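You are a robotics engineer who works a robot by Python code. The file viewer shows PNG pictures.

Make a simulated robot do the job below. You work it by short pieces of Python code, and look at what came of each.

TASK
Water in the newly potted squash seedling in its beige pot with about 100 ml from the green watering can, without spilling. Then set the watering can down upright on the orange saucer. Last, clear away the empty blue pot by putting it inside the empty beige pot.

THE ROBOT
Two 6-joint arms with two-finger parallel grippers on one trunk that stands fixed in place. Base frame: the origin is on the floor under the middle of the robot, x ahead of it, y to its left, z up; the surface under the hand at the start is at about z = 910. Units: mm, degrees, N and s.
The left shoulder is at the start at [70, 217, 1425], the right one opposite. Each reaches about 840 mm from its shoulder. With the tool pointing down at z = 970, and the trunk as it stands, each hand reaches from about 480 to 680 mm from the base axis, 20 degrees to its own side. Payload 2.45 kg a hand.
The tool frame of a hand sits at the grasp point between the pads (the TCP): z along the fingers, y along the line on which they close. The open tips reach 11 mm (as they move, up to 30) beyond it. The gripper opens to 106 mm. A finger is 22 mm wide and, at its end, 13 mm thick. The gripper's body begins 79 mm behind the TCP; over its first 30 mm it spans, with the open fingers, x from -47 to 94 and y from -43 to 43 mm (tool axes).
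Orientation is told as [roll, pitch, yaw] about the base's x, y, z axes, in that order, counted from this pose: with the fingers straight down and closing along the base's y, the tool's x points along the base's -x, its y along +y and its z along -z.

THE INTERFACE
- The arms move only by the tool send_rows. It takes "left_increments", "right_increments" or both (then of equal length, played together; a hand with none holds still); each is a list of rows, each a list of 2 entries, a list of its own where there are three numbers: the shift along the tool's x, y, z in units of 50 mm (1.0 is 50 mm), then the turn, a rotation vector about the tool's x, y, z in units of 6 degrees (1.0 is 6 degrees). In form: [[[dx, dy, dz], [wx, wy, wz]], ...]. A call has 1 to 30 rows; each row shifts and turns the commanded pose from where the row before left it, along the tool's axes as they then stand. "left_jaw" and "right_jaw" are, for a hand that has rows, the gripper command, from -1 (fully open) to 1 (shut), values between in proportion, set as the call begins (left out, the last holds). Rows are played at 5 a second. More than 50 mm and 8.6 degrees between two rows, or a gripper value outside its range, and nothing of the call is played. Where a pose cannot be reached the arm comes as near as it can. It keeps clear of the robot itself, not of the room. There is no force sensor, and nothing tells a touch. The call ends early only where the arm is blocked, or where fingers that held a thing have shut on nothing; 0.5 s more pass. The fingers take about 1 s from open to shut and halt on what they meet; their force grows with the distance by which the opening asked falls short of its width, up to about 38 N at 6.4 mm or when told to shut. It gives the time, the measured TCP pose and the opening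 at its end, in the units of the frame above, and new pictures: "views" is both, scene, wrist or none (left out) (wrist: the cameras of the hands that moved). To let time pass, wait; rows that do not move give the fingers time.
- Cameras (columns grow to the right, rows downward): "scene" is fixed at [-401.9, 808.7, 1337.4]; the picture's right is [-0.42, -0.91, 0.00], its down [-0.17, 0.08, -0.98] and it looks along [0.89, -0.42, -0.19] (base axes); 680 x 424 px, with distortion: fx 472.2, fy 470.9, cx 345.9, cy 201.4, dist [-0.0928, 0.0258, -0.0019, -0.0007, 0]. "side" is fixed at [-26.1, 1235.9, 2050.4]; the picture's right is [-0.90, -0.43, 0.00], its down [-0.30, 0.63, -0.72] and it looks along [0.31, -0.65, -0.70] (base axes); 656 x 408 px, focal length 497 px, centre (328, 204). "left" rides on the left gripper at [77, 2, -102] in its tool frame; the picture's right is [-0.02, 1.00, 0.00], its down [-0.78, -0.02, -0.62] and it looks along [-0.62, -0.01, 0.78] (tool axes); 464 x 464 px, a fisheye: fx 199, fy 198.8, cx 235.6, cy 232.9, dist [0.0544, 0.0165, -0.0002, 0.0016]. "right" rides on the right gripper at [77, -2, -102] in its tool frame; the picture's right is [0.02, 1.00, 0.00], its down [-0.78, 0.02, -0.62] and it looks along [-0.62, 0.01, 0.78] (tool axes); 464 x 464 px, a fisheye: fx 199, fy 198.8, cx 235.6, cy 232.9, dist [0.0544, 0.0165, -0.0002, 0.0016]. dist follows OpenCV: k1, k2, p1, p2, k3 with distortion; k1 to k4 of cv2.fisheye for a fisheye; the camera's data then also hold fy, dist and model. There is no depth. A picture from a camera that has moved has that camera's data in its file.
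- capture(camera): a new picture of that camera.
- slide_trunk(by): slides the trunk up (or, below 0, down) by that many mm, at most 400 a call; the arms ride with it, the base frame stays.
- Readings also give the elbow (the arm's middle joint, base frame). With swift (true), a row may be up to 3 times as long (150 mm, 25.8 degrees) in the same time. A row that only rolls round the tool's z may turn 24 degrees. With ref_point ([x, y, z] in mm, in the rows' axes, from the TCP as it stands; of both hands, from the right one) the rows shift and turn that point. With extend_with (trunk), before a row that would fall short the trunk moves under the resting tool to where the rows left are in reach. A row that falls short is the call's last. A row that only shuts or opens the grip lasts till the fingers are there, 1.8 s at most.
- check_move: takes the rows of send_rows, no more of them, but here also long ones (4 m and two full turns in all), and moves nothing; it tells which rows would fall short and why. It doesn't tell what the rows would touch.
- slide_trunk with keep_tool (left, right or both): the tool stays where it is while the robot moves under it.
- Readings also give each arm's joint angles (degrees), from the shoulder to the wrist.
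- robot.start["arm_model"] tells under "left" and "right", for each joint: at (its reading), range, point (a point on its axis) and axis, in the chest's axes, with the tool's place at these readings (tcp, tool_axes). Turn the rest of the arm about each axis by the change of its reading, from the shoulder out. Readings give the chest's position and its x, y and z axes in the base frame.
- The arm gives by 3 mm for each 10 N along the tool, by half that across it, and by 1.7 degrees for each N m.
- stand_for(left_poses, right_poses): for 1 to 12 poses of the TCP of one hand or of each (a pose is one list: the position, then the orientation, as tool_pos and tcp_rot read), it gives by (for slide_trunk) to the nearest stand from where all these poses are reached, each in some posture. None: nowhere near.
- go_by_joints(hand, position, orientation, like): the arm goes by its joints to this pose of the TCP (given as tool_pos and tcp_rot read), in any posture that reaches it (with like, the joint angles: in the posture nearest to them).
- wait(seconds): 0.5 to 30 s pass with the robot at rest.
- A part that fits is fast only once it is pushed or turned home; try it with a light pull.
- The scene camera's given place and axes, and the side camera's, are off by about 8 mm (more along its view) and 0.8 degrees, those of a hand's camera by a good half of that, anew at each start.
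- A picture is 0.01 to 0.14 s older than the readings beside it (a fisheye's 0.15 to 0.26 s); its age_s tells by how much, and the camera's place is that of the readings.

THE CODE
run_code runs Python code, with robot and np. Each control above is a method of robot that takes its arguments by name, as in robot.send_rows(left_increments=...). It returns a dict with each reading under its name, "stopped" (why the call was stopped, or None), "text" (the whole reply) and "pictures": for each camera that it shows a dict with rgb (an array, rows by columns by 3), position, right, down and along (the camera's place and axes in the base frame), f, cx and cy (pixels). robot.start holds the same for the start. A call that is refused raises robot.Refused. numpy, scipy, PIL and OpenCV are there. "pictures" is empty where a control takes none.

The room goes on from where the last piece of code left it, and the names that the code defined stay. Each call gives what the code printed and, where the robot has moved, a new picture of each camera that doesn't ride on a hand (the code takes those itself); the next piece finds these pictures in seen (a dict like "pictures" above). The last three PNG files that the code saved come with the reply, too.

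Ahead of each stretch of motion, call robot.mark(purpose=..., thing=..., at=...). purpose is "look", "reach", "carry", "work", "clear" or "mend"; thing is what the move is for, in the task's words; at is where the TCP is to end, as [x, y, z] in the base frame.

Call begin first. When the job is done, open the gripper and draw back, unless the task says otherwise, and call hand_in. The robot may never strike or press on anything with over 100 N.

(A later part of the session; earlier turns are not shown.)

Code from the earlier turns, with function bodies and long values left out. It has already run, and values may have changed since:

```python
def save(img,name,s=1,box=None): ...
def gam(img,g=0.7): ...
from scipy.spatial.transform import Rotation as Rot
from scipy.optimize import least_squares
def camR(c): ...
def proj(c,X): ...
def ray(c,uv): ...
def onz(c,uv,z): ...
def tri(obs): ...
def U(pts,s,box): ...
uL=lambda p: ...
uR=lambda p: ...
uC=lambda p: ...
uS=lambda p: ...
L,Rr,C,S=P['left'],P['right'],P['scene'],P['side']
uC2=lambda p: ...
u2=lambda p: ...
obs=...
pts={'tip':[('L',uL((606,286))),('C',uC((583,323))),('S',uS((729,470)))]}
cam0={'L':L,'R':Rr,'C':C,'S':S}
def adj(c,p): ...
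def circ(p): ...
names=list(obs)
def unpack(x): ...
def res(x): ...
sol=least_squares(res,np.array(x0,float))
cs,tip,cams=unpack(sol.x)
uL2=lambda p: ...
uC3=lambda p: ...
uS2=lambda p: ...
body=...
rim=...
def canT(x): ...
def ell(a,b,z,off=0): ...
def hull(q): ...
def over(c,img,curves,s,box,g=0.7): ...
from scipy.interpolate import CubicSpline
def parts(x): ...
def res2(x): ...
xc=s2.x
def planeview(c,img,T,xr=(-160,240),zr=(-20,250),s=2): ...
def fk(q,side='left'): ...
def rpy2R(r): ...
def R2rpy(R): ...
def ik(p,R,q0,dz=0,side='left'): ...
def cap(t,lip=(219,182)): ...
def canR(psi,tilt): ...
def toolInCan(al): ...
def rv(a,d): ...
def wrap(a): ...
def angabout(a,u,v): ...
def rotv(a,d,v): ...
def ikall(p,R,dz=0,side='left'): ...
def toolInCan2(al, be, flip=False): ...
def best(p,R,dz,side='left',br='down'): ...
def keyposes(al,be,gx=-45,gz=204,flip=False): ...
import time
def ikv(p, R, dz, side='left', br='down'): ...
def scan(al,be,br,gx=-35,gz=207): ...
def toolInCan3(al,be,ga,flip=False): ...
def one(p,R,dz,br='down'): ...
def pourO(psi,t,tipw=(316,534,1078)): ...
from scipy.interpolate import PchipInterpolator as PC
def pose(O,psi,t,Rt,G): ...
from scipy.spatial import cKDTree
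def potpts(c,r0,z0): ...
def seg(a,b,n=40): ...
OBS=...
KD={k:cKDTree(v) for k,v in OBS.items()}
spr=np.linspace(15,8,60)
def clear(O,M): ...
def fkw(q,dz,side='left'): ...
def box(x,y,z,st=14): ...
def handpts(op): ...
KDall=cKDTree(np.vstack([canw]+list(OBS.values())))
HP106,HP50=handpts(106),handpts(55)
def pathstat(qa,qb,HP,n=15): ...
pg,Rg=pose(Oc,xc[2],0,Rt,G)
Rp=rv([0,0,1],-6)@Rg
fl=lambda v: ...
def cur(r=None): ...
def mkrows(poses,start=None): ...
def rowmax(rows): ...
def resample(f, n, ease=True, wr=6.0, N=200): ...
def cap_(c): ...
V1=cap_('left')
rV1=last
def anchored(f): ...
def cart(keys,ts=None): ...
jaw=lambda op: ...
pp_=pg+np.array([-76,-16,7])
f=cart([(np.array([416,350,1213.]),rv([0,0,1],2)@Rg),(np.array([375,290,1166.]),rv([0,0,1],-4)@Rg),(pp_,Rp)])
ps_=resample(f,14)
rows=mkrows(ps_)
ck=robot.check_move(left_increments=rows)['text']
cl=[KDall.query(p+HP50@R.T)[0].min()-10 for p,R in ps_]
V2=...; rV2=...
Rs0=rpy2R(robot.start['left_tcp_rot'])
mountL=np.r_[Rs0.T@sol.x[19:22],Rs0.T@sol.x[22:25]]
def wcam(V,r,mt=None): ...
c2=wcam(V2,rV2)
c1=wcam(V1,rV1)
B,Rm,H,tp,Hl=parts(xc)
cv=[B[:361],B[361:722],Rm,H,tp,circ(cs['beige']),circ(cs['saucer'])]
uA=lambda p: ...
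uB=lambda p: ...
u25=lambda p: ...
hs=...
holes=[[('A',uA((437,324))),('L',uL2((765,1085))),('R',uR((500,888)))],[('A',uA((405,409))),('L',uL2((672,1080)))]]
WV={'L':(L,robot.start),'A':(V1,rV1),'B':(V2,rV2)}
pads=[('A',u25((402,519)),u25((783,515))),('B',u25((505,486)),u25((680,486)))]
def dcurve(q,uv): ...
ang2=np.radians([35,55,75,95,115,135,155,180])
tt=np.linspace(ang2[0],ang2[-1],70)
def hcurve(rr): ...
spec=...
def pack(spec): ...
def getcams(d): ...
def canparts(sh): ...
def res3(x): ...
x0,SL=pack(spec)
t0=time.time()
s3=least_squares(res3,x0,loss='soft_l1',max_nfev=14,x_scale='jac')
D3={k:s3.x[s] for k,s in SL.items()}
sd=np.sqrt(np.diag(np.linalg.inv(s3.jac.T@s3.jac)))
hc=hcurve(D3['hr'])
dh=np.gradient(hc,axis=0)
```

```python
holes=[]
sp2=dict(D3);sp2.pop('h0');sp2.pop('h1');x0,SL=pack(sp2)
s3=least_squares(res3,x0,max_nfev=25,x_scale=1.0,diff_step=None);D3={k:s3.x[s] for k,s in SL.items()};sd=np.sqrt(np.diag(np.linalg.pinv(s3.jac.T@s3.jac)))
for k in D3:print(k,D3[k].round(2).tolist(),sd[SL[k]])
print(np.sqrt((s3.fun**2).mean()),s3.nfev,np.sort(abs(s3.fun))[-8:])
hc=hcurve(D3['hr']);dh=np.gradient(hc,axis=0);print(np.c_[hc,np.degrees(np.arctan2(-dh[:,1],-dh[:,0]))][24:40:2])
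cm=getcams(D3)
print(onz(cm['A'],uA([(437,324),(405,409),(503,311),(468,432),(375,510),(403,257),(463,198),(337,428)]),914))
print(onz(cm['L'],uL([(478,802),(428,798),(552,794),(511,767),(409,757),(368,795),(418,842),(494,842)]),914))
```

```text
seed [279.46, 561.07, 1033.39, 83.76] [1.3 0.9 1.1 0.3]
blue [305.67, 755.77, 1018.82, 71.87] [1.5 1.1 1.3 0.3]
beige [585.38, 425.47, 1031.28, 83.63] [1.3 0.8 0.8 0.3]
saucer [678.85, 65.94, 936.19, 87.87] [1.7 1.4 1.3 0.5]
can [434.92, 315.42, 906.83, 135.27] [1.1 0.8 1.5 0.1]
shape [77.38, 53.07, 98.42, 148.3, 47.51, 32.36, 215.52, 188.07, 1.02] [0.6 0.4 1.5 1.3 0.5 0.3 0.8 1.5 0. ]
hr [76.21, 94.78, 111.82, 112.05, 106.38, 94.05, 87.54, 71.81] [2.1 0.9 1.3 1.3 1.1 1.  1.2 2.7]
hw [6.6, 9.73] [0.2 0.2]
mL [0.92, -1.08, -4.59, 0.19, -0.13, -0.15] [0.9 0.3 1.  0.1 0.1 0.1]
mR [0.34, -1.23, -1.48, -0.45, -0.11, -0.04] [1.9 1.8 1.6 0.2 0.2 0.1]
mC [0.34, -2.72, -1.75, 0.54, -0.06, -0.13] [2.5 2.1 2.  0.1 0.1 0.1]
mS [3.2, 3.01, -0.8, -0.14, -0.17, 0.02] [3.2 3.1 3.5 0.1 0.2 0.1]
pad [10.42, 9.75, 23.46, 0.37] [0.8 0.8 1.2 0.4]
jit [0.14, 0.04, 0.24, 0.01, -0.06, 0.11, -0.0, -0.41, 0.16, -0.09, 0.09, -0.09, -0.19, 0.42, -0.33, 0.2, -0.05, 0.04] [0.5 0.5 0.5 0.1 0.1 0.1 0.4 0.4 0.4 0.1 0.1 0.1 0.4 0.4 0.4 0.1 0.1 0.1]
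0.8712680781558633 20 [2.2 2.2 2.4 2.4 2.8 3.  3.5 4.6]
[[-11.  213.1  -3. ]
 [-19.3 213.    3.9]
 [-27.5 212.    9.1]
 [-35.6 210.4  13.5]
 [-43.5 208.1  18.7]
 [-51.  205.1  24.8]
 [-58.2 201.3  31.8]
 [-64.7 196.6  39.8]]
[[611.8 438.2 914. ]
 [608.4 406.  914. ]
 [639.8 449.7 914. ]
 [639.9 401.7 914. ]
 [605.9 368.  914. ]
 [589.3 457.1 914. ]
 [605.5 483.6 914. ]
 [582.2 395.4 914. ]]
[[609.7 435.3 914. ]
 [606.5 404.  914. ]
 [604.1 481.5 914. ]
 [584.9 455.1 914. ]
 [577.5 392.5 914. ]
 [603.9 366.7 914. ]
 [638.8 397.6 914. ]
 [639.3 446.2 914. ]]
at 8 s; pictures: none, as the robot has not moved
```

```python
mountL=D3['mL'];Oc=np.array([434.7,315.8,907.3]);psi0=135.3;Mc=canR(psi0,0);TIP=np.array([215.5,0,188.]);SH=D3['shape']
Rt=toolInCan3(14,90,-18);G=np.array([-36.5,0,210.2])-10*Rt[:,2]
pg,Rg=pose(Oc+[0,0,0.7],psi0,0,Rt,G);print(pg,one(pg,Rg,42))
hc3=np.c_[hc[:,0],0*hc[:,0],hc[:,1]];KDh=cKDTree(Oc+hc3@Mc.T);KDb=cKDTree(Oc+np.vstack([ell(47.5,33,148.3),ell(62,43,124)])@Mc.T)
f=cart([(pg+np.array([-36,-11,3]),rv([0,0,1],-2)@Rg),(pg,Rg)]);ps_=resample(f,8);rows=mkrows(ps_);HP=handpts(44)
ck=robot.check_move(left_increments=rows)['text'];cl=np.array([[KDh.query(p+HP@R.T)[0].min()-7,KDb.query(p+HP@R.T)[0].min()] for p,R in ps_]);print(ck,cl.T)
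if ck.startswith('every') and cl.min()>7:
    robot.mark(purpose='reach',thing='green watering can',at=fl(pg))
    last=robot.send_rows(left_increments=rows,left_jaw=jaw(44));print(last['text'])
    V3=cap_('left');rV3=last;c3=wcam(V3,rV3)
    def cancurves(O,M): return [O+a@M.T for a in(ell(SH[0],SH[1],2),ell(SH[0],SH[1],SH[2]),ell(SH[4],SH[5],SH[3]),hc3,TIP[None])]
    p,R=cur();save(over(c3,V3['rgb'],cancurves(Oc,Mc)+[p+R[:,2]*10],3.5,(0,20,360,360)),'l.png')
```

```text
[ 451.8  285.5 1118.9] (np.float64(11.85895599096898), array([ -32. ,  -11.1,    0. ,  115.7, -104.2,  -23. ,   -6.4]))
left hand would fall short: row 2, 3, 4, 5, 6 (row 2: the arm would meet the robot's body; short by 6.0 mm and 1.0 degrees; the last pose is in reach with the trunk moved by -600.0 mm; with extend_with the robot looks for a place from which the rows are in reach) [[34.6 29.6 23.1 17.9 14.2 13.6 13.4 11.6]
 [36.6 33.3 30.  28.2 20.6 15.1 12.3 12.1]]
at 8 s; pictures: scene, side
```

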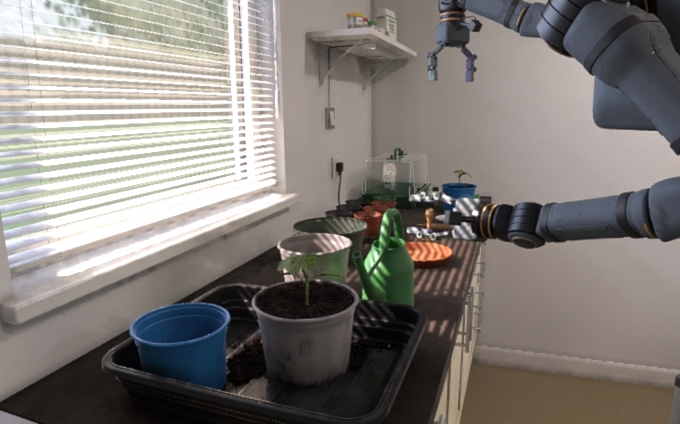

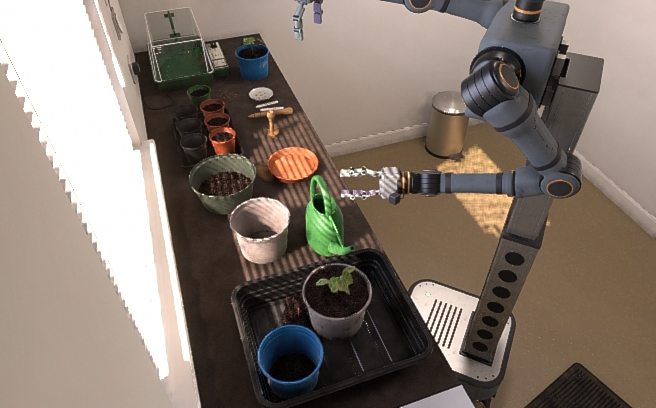

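```python
cs={k:D3[k] for k in names};cL,cR,cC,cS=[cm[k] for k in 'LRCS']
for k,r0,z0 in(('beige',68,909),('seed',68,912),('blue',58,912)):OBS[k]=potpts(cs[k],r0,z0);KD[k]=cKDTree(OBS[k])
sp=PC([0,1,2,3],[[70,0,36],[120,0,78],[165,0,128],TIP])(np.linspace(0,3,60))
cb=np.vstack([ell(77*s,53*s,z)[::6] for z,s in[(0,.2),(0,.4),(0,.6),(0,.8),(0,.9),(0,1),(10,1),(25,1),(45,1),(70,1),(98,1),(123,.81),(148,.62)]]);CP=np.vstack([cb,sp]);CR=np.r_[np.zeros(len(cb)),spr]
Rt=toolInCan3(14,90,-21);G=np.array([-36.5,0,210.2])-10*Rt[:,2]
pg,Rg=pose(Oc+[0,0,0.7],psi0,0,Rt,G);print(pg,one(pg,Rg,42))
f=cart([(pg+np.array([-38,-7,3]),rv([0,0,1],-3)@Rg),(pg,Rg)]);ps_=resample(f,8);rows=mkrows(ps_)
ck=robot.check_move(left_increments=rows)['text'];cl=np.array([[KDh.query(p+HP@R.T)[0].min()-7,KDb.query(p+HP@R.T)[0].min(),one(p,R,42)[1][1]] for p,R in ps_]);print(ck,cl.T)
for h,tw in((131,(314,520)),(134,(314,520))):
    K=[(Oc+[0,0,20],psi0,0),(Oc+[0,0,55],134,3),(Oc+[18,0,110],133,17),(pourO(h,33,(*tw,1100)),h,33),(pourO(h,37,(*tw,1092)),h,37),(pourO(h,42,(*tw,1088)),h,42)]
    ps2=[pose(*k,Rt,G) for k in K];print(robot.check_move(left_increments=mkrows(ps_+ps2))['text'])
    for k,(p,R) in zip(K,ps2):print(one(p,R,42)[1],clear(k[0],canR(*k[1:])))
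```

```text
[ 451.6  285.9 1119.1] (np.float64(14.851582683149445), array([-32.9,  -8.1,   0. , 117. , -99. , -21.1,  -8.9]))
every row is in reach [[ 34.1  28.1  20.6  15.5  13.8  13.8  12.6  10.7]
 [ 36.3  32.6  29.3  24.6  18.1  13.7  12.5  12.4]
 [-10.2  -9.8  -9.2  -8.3  -7.8  -7.9  -8.1  -8.1]]
every row is in reach
[-33.6  -9.2   0.  120.8 -91.6 -20.2 -17.7] {'beige': 46, 'seed': 40, 'green': 197, 'blue': 226, 'tray': 22, 'plant': 52}
[-36.4  -5.9   0.  128.3 -78.6 -20.5 -26.1] {'beige': 46, 'seed': 50, 'green': 198, 'blue': 228, 'tray': 39, 'plant': 60}
[-41.9  21.    0.  136.6 -72.9 -37.1  -0.1] {'beige': 32, 'seed': 48, 'green': 183, 'blue': 201, 'tray': 59, 'plant': 46}
[-43.6  48.8   0.  134.9 -70.9 -55.6  33.2] {'beige': 11, 'seed': 42, 'green': 159, 'blue': 171, 'tray': 71, 'plant': 38}
[-46.9  57.6   0.  135.3 -70.4 -63.6  42.5] {'beige': 17, 'seed': 38, 'green': 165, 'blue': 168, 'tray': 71, 'plant': 34}
[-57.5  90.    0.  136.5 -59.4 -91.8  62.1] {'beige': 29, 'seed': 38, 'green': 178, 'blue': 166, 'tray': 75, 'plant': 32}
every row is in reach
[-33.6  -9.2   0.  120.8 -91.6 -20.2 -17.7] {'beige': 46, 'seed': 40, 'green': 197, 'blue': 226, 'tray': 22, 'plant': 52}
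[-36.4  -5.9   0.  128.3 -78.6 -20.5 -26.1] {'beige': 46, 'seed': 50, 'green': 198, 'blue': 228, 'tray': 39, 'plant': 60}
[-41.9  21.    0.  136.6 -72.9 -37.1  -0.1] {'beige': 32, 'seed': 48, 'green': 183, 'blue': 201, 'tray': 59, 'plant': 46}
[-39.5  42.    0.  133.7 -70.2 -52.6  27.8] {'beige': 2, 'seed': 42, 'green': 150, 'blue': 171, 'tray': 71, 'plant': 38}
[-42.4  49.1   0.  134.1 -70.4 -58.8  36.6] {'beige': 8, 'seed': 38, 'green': 158, 'blue': 168, 'tray': 71, 'plant': 34}
[-48.   65.4   0.  135.5 -66.7 -73.3  49.5] {'beige': 21, 'seed': 38, 'green': 171, 'blue': 166, 'tray': 75, 'plant': 32}
at 8 s; pictures: scene, side
```

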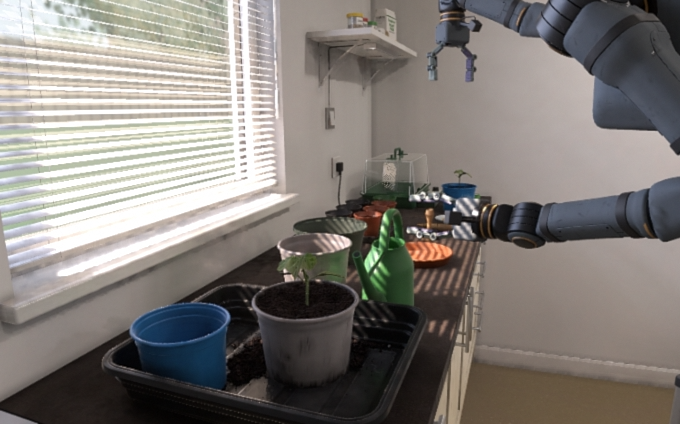

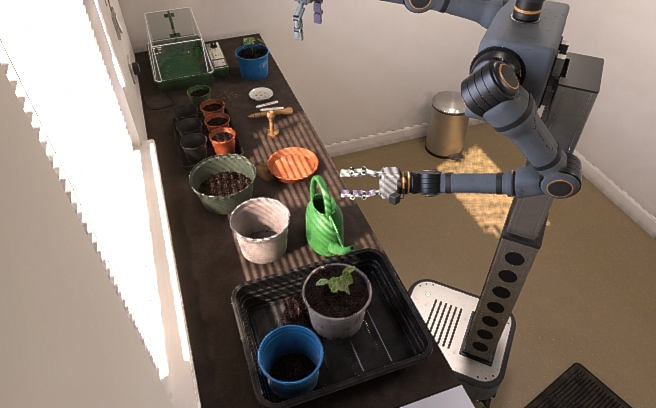

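```python
robot.mark(purpose='reach',thing='green watering can',at=fl(pg))
last=robot.send_rows(left_increments=rows,left_jaw=jaw(44));print(last['text'])
V3=cap_('left');rV3=last;c3=wcam(V3,rV3)
def cancurves(O,M): return [O+a@M.T for a in(ell(SH[0],SH[1],2),ell(SH[0],SH[1],SH[2]),ell(SH[4],SH[5],SH[3]),hc3,TIP[None])]
p,R=cur();save(over(c3,V3['rgb'],cancurves(Oc,Mc)+[p+R[:,2]*10],3.5,(0,20,360,360)),'l.png')
def avg(c,n=6):
    Vs=[cap_(c) for i in range(n)];V=dict(Vs[-1]);V['rgb']=np.mean([v['rgb'] for v in Vs],0);return V
R3v=avg('right');save(gam(R3v['rgb']),'r.png',12,(310,10,410,100))
```

```text
clock: 11.2
left_tool_pos: [450.0, 282.9, 1119.6]
left_tcp_rot: [84.8, 13.1, -66.2]
left_opening: 44.0
left_joint angles: [-33.0, -8.2, 0.0, 117.0, -99.1, -21.2, -8.9]
left_elbow: [-63.1, 175.3, 1205.5]
right_tool_pos: [624.5, 14.7, 1418.7]
right_tcp_rot: [-0.1, 0.2, 0.0]
right_opening: 106.0
right_joint angles: [95.8, -22.2, 0.0, 20.2, 2.4, -115.6, 23.1]
right_elbow: [340.8, -107.0, 1524.9]
left joints allow a turn about the tool's z of: [160.0, -180.0]
trunk travel left (down, up): [-939.0, 1.0]
chest position: [3.7, 0.9, 1465.9]
chest axes: [[1.0, 0.0, -0.0025], [0.0, 1.0, -0.0007], [0.0025, 0.0007, 1.0]]
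at 11 s; pictures: scene, side, l.png, r.png
```

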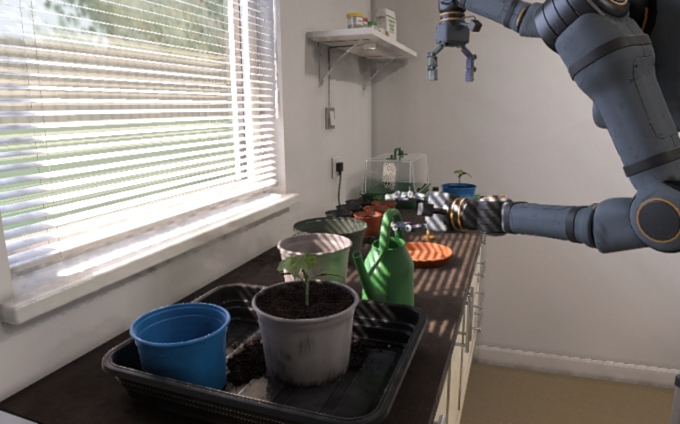

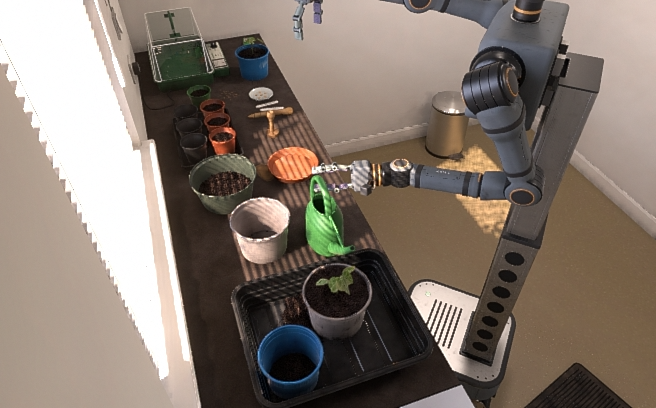

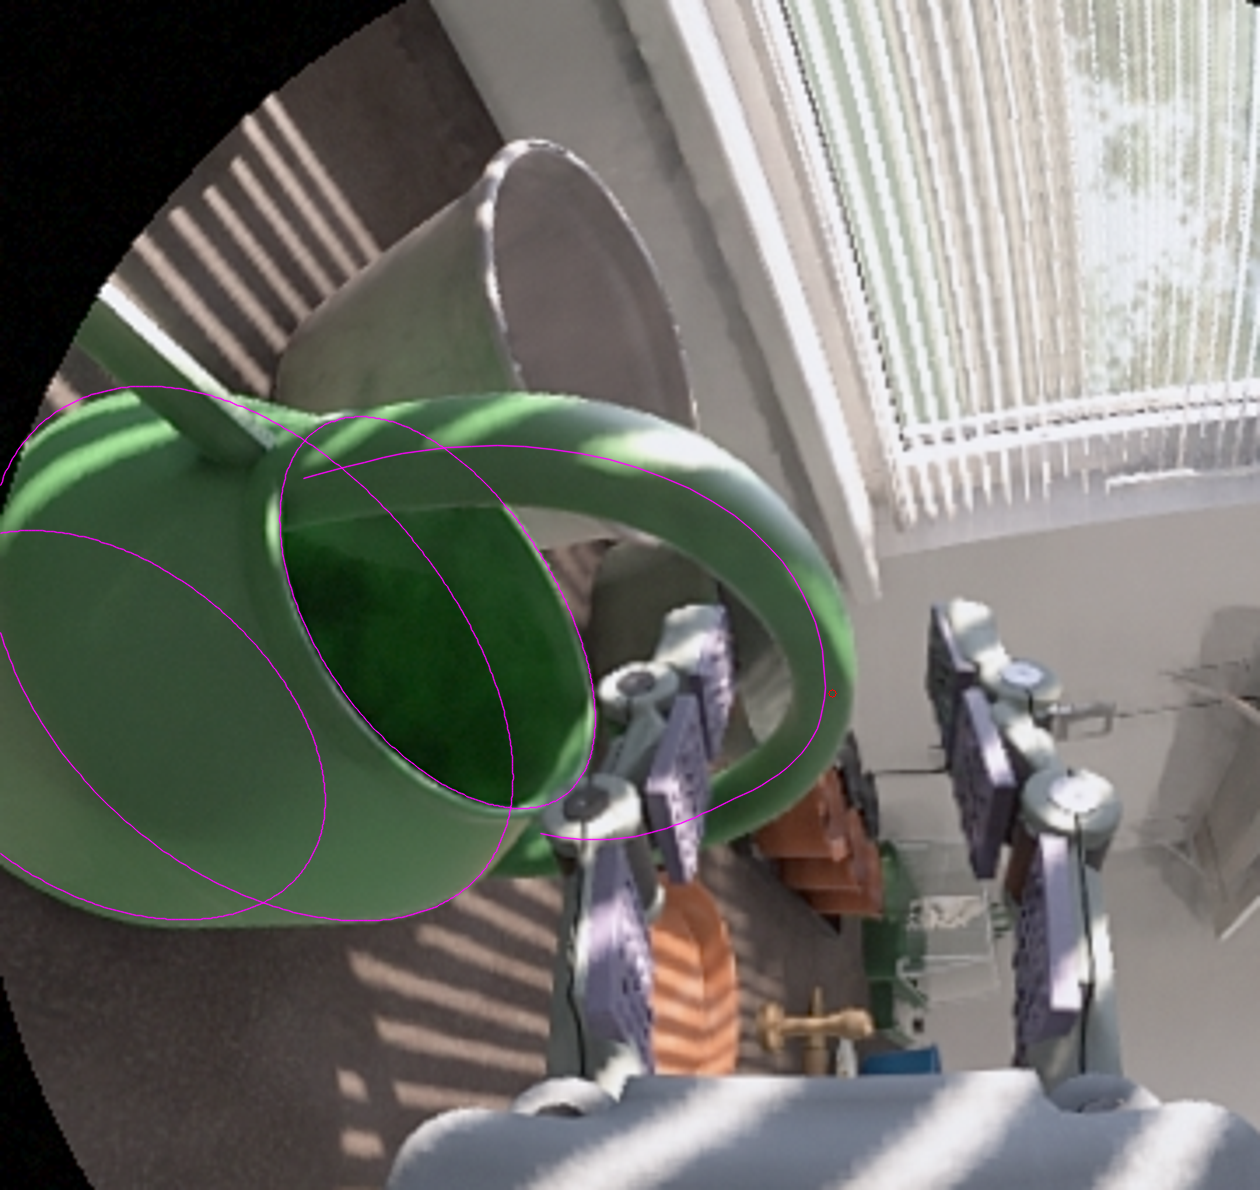

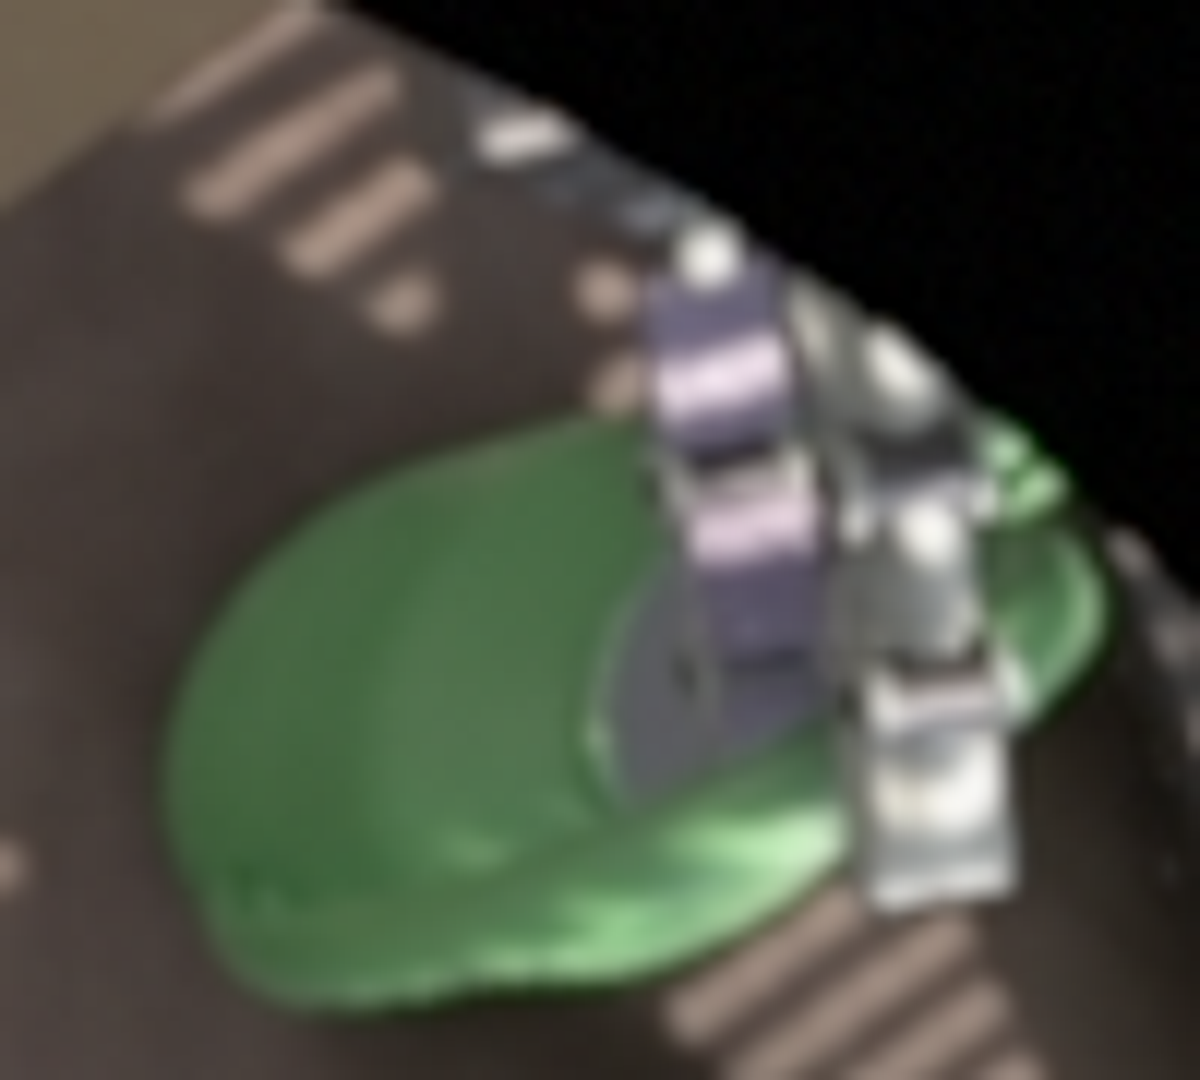

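```python
V3=avg('left',4);S3=avg('side',6);C3=avg('scene',6)
last=robot.send_rows(left_increments=[[[0,0,0],[0,0,0]]],left_jaw=1);print(last['text'])
V4=avg('left',3);rV4=last;save(over(wcam(V4,rV4),V4['rgb'],cancurves(Oc,Mc),3,(0,20,360,360)),'l.png')
```

```text
clock: 12.3
left_tool_pos: [449.9, 283.0, 1119.3]
left_tcp_rot: [84.4, 13.7, -66.2]
left_opening: 14.4
left_joint angles: [-33.0, -8.3, 0.0, 117.2, -98.0, -21.1, -10.6]
left_elbow: [-65.1, 175.4, 1206.1]
right_tool_pos: [624.6, 14.7, 1418.7]
right_tcp_rot: [-0.1, 0.2, 0.0]
right_opening: 106.0
right_joint angles: [95.8, -22.2, 0.0, 20.2, 2.4, -115.6, 23.1]
right_elbow: [340.8, -107.0, 1524.9]
left joints allow a turn about the tool's z of: [160.0, -180.0]
trunk travel left (down, up): [-939.0, 1.0]
chest position: [3.9, 0.9, 1466.0]
chest axes: [[1.0, 0.0, -0.0026], [0.0, 1.0, -0.0007], [0.0026, 0.0007, 1.0]]
at 12 s; pictures: scene, side, l.png
```

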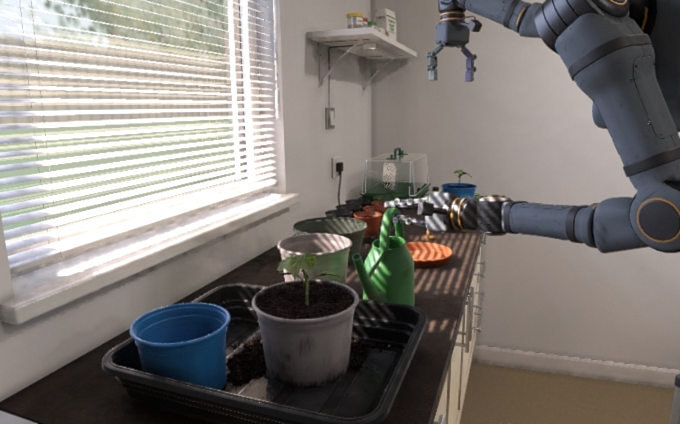

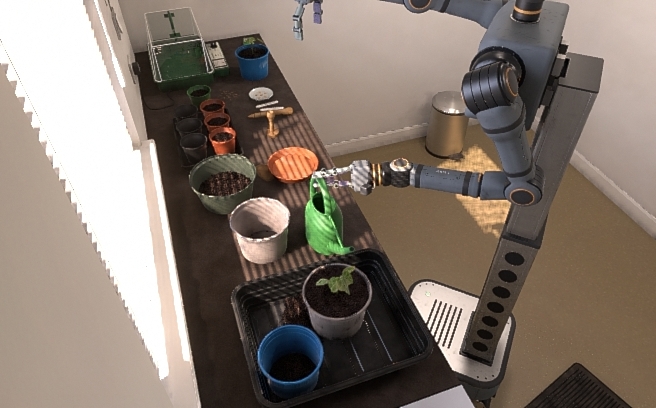

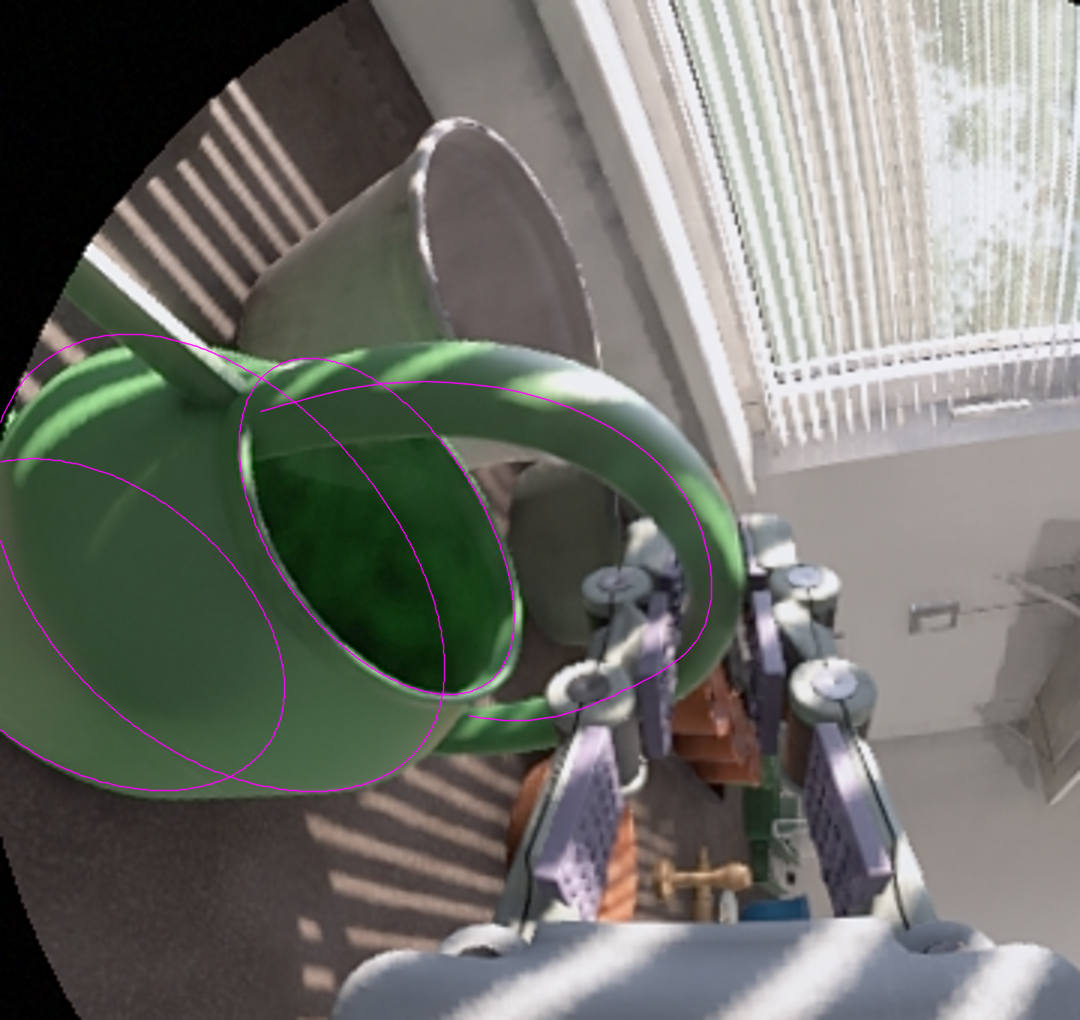

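```python
p,R=cur(rV3);Rt=Mc.T@R;G=Mc.T@(p-Oc-[0,0,1]);print(G)
pt,Rt_=pose(pourO(131,30,(314,520,1110)),131,30,Rt,G)
robot.mark(purpose='carry',thing='green watering can',at=fl(pt))
f=cart([pose(Oc+[0,1,20],psi0,0,Rt,G),pose(Oc+[-2,2,50],133,3,Rt,G)]);ps_=resample(f,7);rows=mkrows(ps_);ck=robot.check_move(left_increments=rows)['text'];print(ck)
if ck.startswith('every'):
    last=robot.send_rows(left_increments=rows);print(last['text'])
    V5=avg('left',3);rV5=last
    def canfromhand(r=None):
        p,R=cur(r);M=R@Rt.T;return p-M@G,M
    O,M=canfromhand();cv=cancurves(O,M);S5=avg('side',3);C5=avg('scene',3)
    save(over(wcam(V5,rV5),V5['rgb'],cv,3,(0,20,360,360)),'l.png')
    save(np.hstack([over(cC,C5['rgb'],cv,6,(325,170,445,310)),over(cS,S5['rgb'],cv,6,(265,135,385,275))]),'r.png')
```

```text
[-34.   12.6 211.3]
every row is in reach
clock: 14.4
left_tool_pos: [440.3, 294.2, 1170.9]
left_tcp_rot: [86.2, 9.8, -68.3]
left_opening: 14.0
left_joint angles: [-37.2, -2.9, 0.0, 127.8, -80.8, -20.9, -20.7]
left_elbow: [-87.8, 200.6, 1213.2]
right_tool_pos: [624.9, 15.6, 1418.7]
right_tcp_rot: [-0.1, 0.2, 0.0]
right_opening: 106.0
right_joint angles: [95.8, -22.2, 0.0, 20.3, 2.4, -115.6, 23.1]
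right_elbow: [340.8, -107.0, 1524.9]
left joints allow a turn about the tool's z of: [150.0, -190.0]
trunk travel left (down, up): [-939.0, 1.0]
chest position: [3.7, 1.8, 1466.8]
chest axes: [[1.0, 0.0, -0.0031], [0.0, 1.0, -0.0011], [0.0031, 0.0011, 1.0]]
at 14 s; pictures: scene, side, l.png, r.png
```

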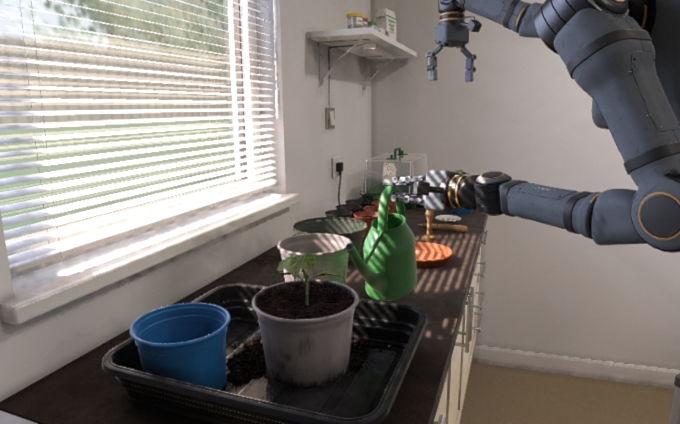

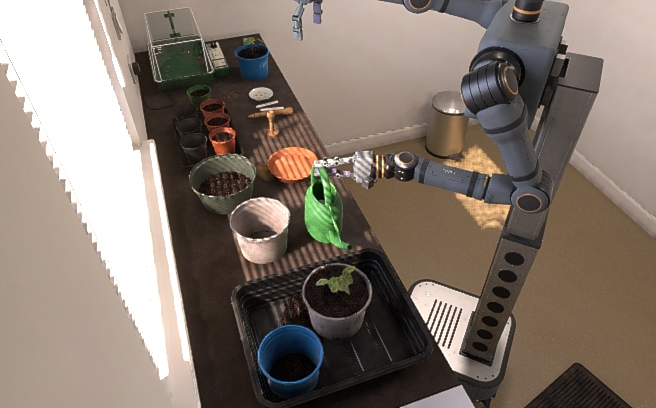

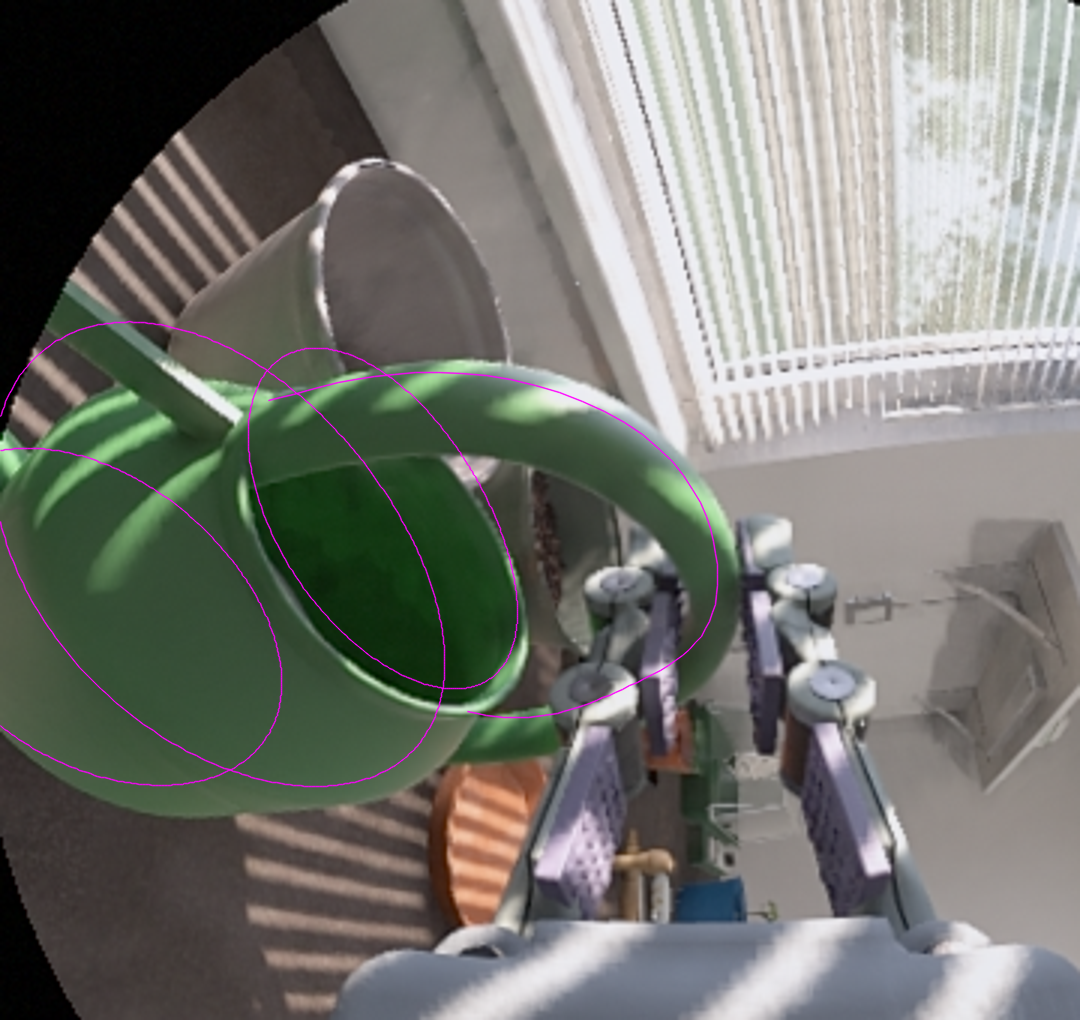

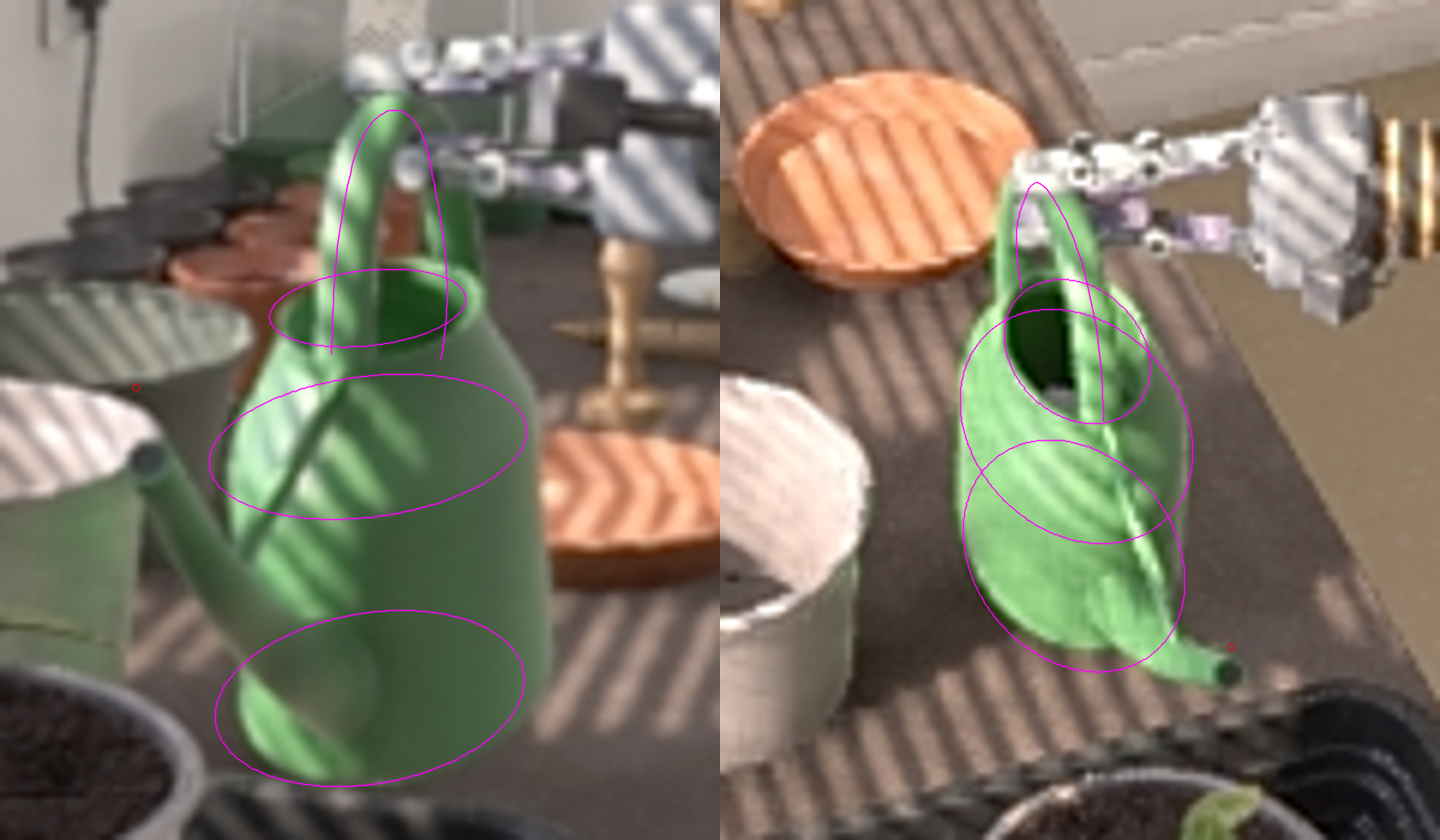

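```python
from scipy.ndimage import map_coordinates, gaussian_filter
u3=lambda p:U(p,3.5,(0,20))
c3=wcam(V3,rV3)
def toCanRay(c,uv,O,M): return (c['position']-O)@M,ray(c,uv)@M
def dens(pl,n):
    pl=np.asarray(pl,float);t=np.r_[0,np.cumsum(np.linalg.norm(np.diff(pl,axis=0),axis=1))];s=CubicSpline(t,pl);u=np.linspace(0,t[-1],n);d=s(u,1);d/=np.linalg.norm(d,axis=1)[:,None];return s(u),d
def feat(img):
    a=gaussian_filter(np.asarray(img,float),(.6,.6,0));return (a[...,1]-.5*(a[...,0]+a[...,2]))/(a[...,1]+12), np.log(a.sum(2)+25)
def search(F,uv,nrm,sg,w):
    t=np.arange(-w-1,w+1.01,.25);P_=uv[:,None]+nrm[:,None]*t[None,:,None];v=map_coordinates(F,[P_[...,1],P_[...,0]],order=3,mode='nearest')
    g=(v[:,8:]-v[:,:-8])*np.reshape(sg,(-1,1));t=t[4:-4];i=g.argmax(1).clip(1,len(t)-2);j=np.arange(len(i));a,b,c=g[j,i-1],g[j,i],g[j,i+1]
    return t[i]+.25*np.clip(.5*(a-c)/np.minimum(a-2*b+c,-1e-9),-1,1),b
# each edge: polyline, depth rule, feature, sign along the normal (d rotated +90 deg in the picture)
EDG=[([(284,560),(300,618),(335,685),(385,745),(440,785),(490,803)],'z',1,1,18),
([(520,522),(555,575),(580,635),(590,675)],'z',0,1,8),
([(400,403),(480,393),(560,395),(650,413),(740,460),(805,530),(845,610)],'y',0,1,22),
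([(540,508),(620,522),(690,560),(750,612),(785,665)],'y',0,-1,12),
([(30,886),(100,915),(200,928),(330,926),(410,916),(465,890)],'b',0,-1,18),
([(85,348),(105,368),(122,384)],'y',0,-1,5),
([(40,432),(75,408),(110,394)],'b',0,1,5),
([(505,877),(525,876),(545,874)],'y',0,-1,3)]
F3=feat(V3['rgb']);REF=[]
for pl,rule,fi,sg,n in EDG:
    uv,d=dens(u3(pl),n);nr=np.c_[-d[:,1],d[:,0]];t,st=search(F3[fi],uv,nr,sg,2);print(rule,t.round(1)[:8],st.round(2)[:4].tolist());uv=uv+nr*t[:,None]
    o,Dn=toCanRay(c3,uv,Oc,Mc)
    if rule=='z':lam=(SH[3]-o[2])/Dn[:,2]
    elif rule=='y':lam=-o[1]/Dn[:,1]
    else:
        ls=np.arange(60,340,1.);X=o+Dn[:,None]*ls[None,:,None];s_=np.interp(X[...,2],[0,SH[2],SH[3]],[1,1,.62]);e=np.maximum((np.hypot(X[...,0]/SH[0],X[...,1]/SH[1])-s_)*60,-X[...,2]);lam=ls[e.argmin(1)]
    o,D2=toCanRay(c3,uv+d,Oc,Mc)
    for a,b in zip(o+Dn*lam[:,None],o+D2*lam[:,None]):REF.append(np.r_[a,b,fi,sg])
REF=np.array(REF);GP=np.array([-36.5,0,210.2])
def tipfind(V,uv,w=5):
    g=feat(V['rgb'])[0];a=np.asarray(V['rgb'],float)[...,1];s=gaussian_filter(a,2.6)-gaussian_filter(a,1.2)
    xs=np.arange(-w,w+.01,.1);X,Y=np.meshgrid(uv[0]+xs,uv[1]+xs);v=map_coordinates(s,[Y,X],order=3);i=np.unravel_index(v.argmax(),v.shape);return np.array([X[i],Y[i]])
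tipoff={k:tipfind(V,proj(c,Oc+Mc@TIP)[0],2)-proj(c,Oc+Mc@TIP)[0] for k,V,c in(('C',C3,cC),('S',S3,cS))};print(tipoff)
def track(V,r,O,M,tips={},ws=(7,4,2.5,2)):
    c=wcam(V,r);F=feat(V['rgb']);g0=O+M@GP;M0=M
    def ps(x):
        M=M0@Rot.from_rotvec(np.radians(x[3:])).as_matrix();return g0+M0@x[:3]-M@GP,M
    x=np.zeros(6)
    for w in ws:
        O,M=ps(x);uv=proj(c,O+REF[:,:3]@M.T);d=proj(c,O+REF[:,3:6]@M.T)-uv;d/=np.linalg.norm(d,axis=1)[:,None];nr=np.c_[-d[:,1],d[:,0]]
        t=np.zeros(len(uv));st=t.copy()
        for fi in(0,1):
            m=REF[:,6]==fi;t[m],st[m]=search(F[fi],uv[m],nr[m],REF[m,7],w)
        ok=(st>.05)&(np.hypot(*(uv-[235.6,232.9]).T)<238)&(uv[:,0]>3);tg=uv+nr*t[:,None]
        def rs(x):
            O,M=ps(x);e=[(((proj(c,O+REF[:,:3]@M.T)-tg)*nr).sum(1)/.4)[ok],x[:3]/[3,1.5,1]]
            for k,u in tips.items():e.append((proj(cm[k],O+M@TIP)[0]+tipoff[k]-u)/.4)
            return np.concatenate(e)
        s=least_squares(rs,x,loss='cauchy' if w<5 else 'soft_l1');x=s.x
    O,M=ps(x);return O,M,s.fun
def describe(O,M,r):
    p,R=cur(r);e=Rot.from_matrix(M).as_euler('ZYX',degrees=True);rel=np.degrees(Rot.from_matrix(Rt0_@R.T@M).as_rotvec())
    print('head %.2f tilt %.2f roll %.2f'%tuple(e),'tip',O+M@TIP,'O',O,'rel rot',rel.round(2).tolist(),'G',M.T@(p-O),clear(O,M));return e
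Rt0_=Rt.copy();G0_=G.copy()
O4,M4,fun=track(V4,rV4,Oc,Mc);describe(O4,M4,rV4);print(np.median(abs(fun)))
O,M=canfromhand(rV5);g=O+M@GP;M=M@rv([0,1,0],5);O=g-M@GP
O5,M5,fun=track(V5,rV5,O,M);describe(O5,M5,rV5);print(np.median(abs(fun)))
tips={k:tipfind(V,proj(cm[k],O5+M5@TIP)[0],3) for k,V in(('C',C5),('S',S5))};print({k:tips[k]-tipoff[k]-proj(cm[k],O5+M5@TIP)[0] for k in tips})
O5,M5,fun=track(V5,rV5,O5,M5,tips,(2.5,2));describe(O5,M5,rV5);print(fun[-4:])
cv=cancurves(O5,M5)
save(over(wcam(V5,rV5),V5['rgb'],list(O5+REF[:,:3]@M5.T),3,(0,20,360,360)),'l.png')
save(np.hstack([over(cC,C5['rgb'],cv,6,(325,170,445,310)),over(cS,S5['rgb'],cv,6,(265,135,385,275))]),'r.png')
```

```text
z [ 0.1 -0.2 -0.2 -0.3 -0.4 -0.3 -0.3 -0.4] [1.26, 1.3, 1.49, 1.51]
z [ 1.8  2.   2.   2.   2.   0.1 -0.8  2. ] [0.27, 0.29, 0.24, 0.25]
y [-1.5  1.7  1.6  2.   1.2 -1.1 -1.1 -1.2] [0.13, 0.09, 0.09, 0.1]
y [-0.5  0.4  0.6 -0.1 -0.6 -1.3 -1.8 -1.8] [0.16, 0.19, 0.19, 0.22]
b [0.9 0.6 0.9 1.3 1.5 1.6 1.4 1. ] [0.23, 0.24, 0.25, 0.22]
y [ 0.8  1.2  0.2  0.  -0.5] [0.13, 0.14, 0.16, 0.18]
b [-1.6 -1.3  0.1 -1.1 -1.1] [0.27, 0.3, 0.22, 0.3]
y [-0.1 -0.1  0.4] [0.24, 0.3, 0.26]
{'C': array([0.1, 0.3]), 'S': array([-0.1,  0.2])}
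head 135.01 tilt 0.81 roll 0.04 tip [ 284.4  467.6 1092.6] O [438.6 313.3 907.7] rel rot [-0.1, 1.51, -0.38] G [-32.4  13.6 211.2] {'beige': 49, 'seed': 28, 'green': 194, 'blue': 217, 'tray': 10, 'plant': 39}
0.3370063722791161
head 132.88 tilt 8.88 roll 0.82 tip [ 285.3  479.7 1107.3] O [448.  300.5 954.8] rel rot [0.9, 5.3, -0.08] G [-32.8  13.  213.4] {'beige': 45, 'seed': 36, 'green': 188, 'blue': 211, 'tray': 32, 'plant': 41}
0.6107740247896716
{'C': array([-0.6, -1.9]), 'S': array([ 0.7, -0.4])}
head 132.90 tilt 8.82 roll 0.84 tip [ 285.3  479.6 1107.5] O [447.8 300.6 954.8] rel rot [0.91, 5.25, -0.06] G [-32.7  13.  213.4] {'beige': 45, 'seed': 37, 'green': 188, 'blue': 211, 'tray': 32, 'plant': 41}
[ 1.6  4.4 -1.7  0.8]
at 14 s; pictures: l.png, r.png
```

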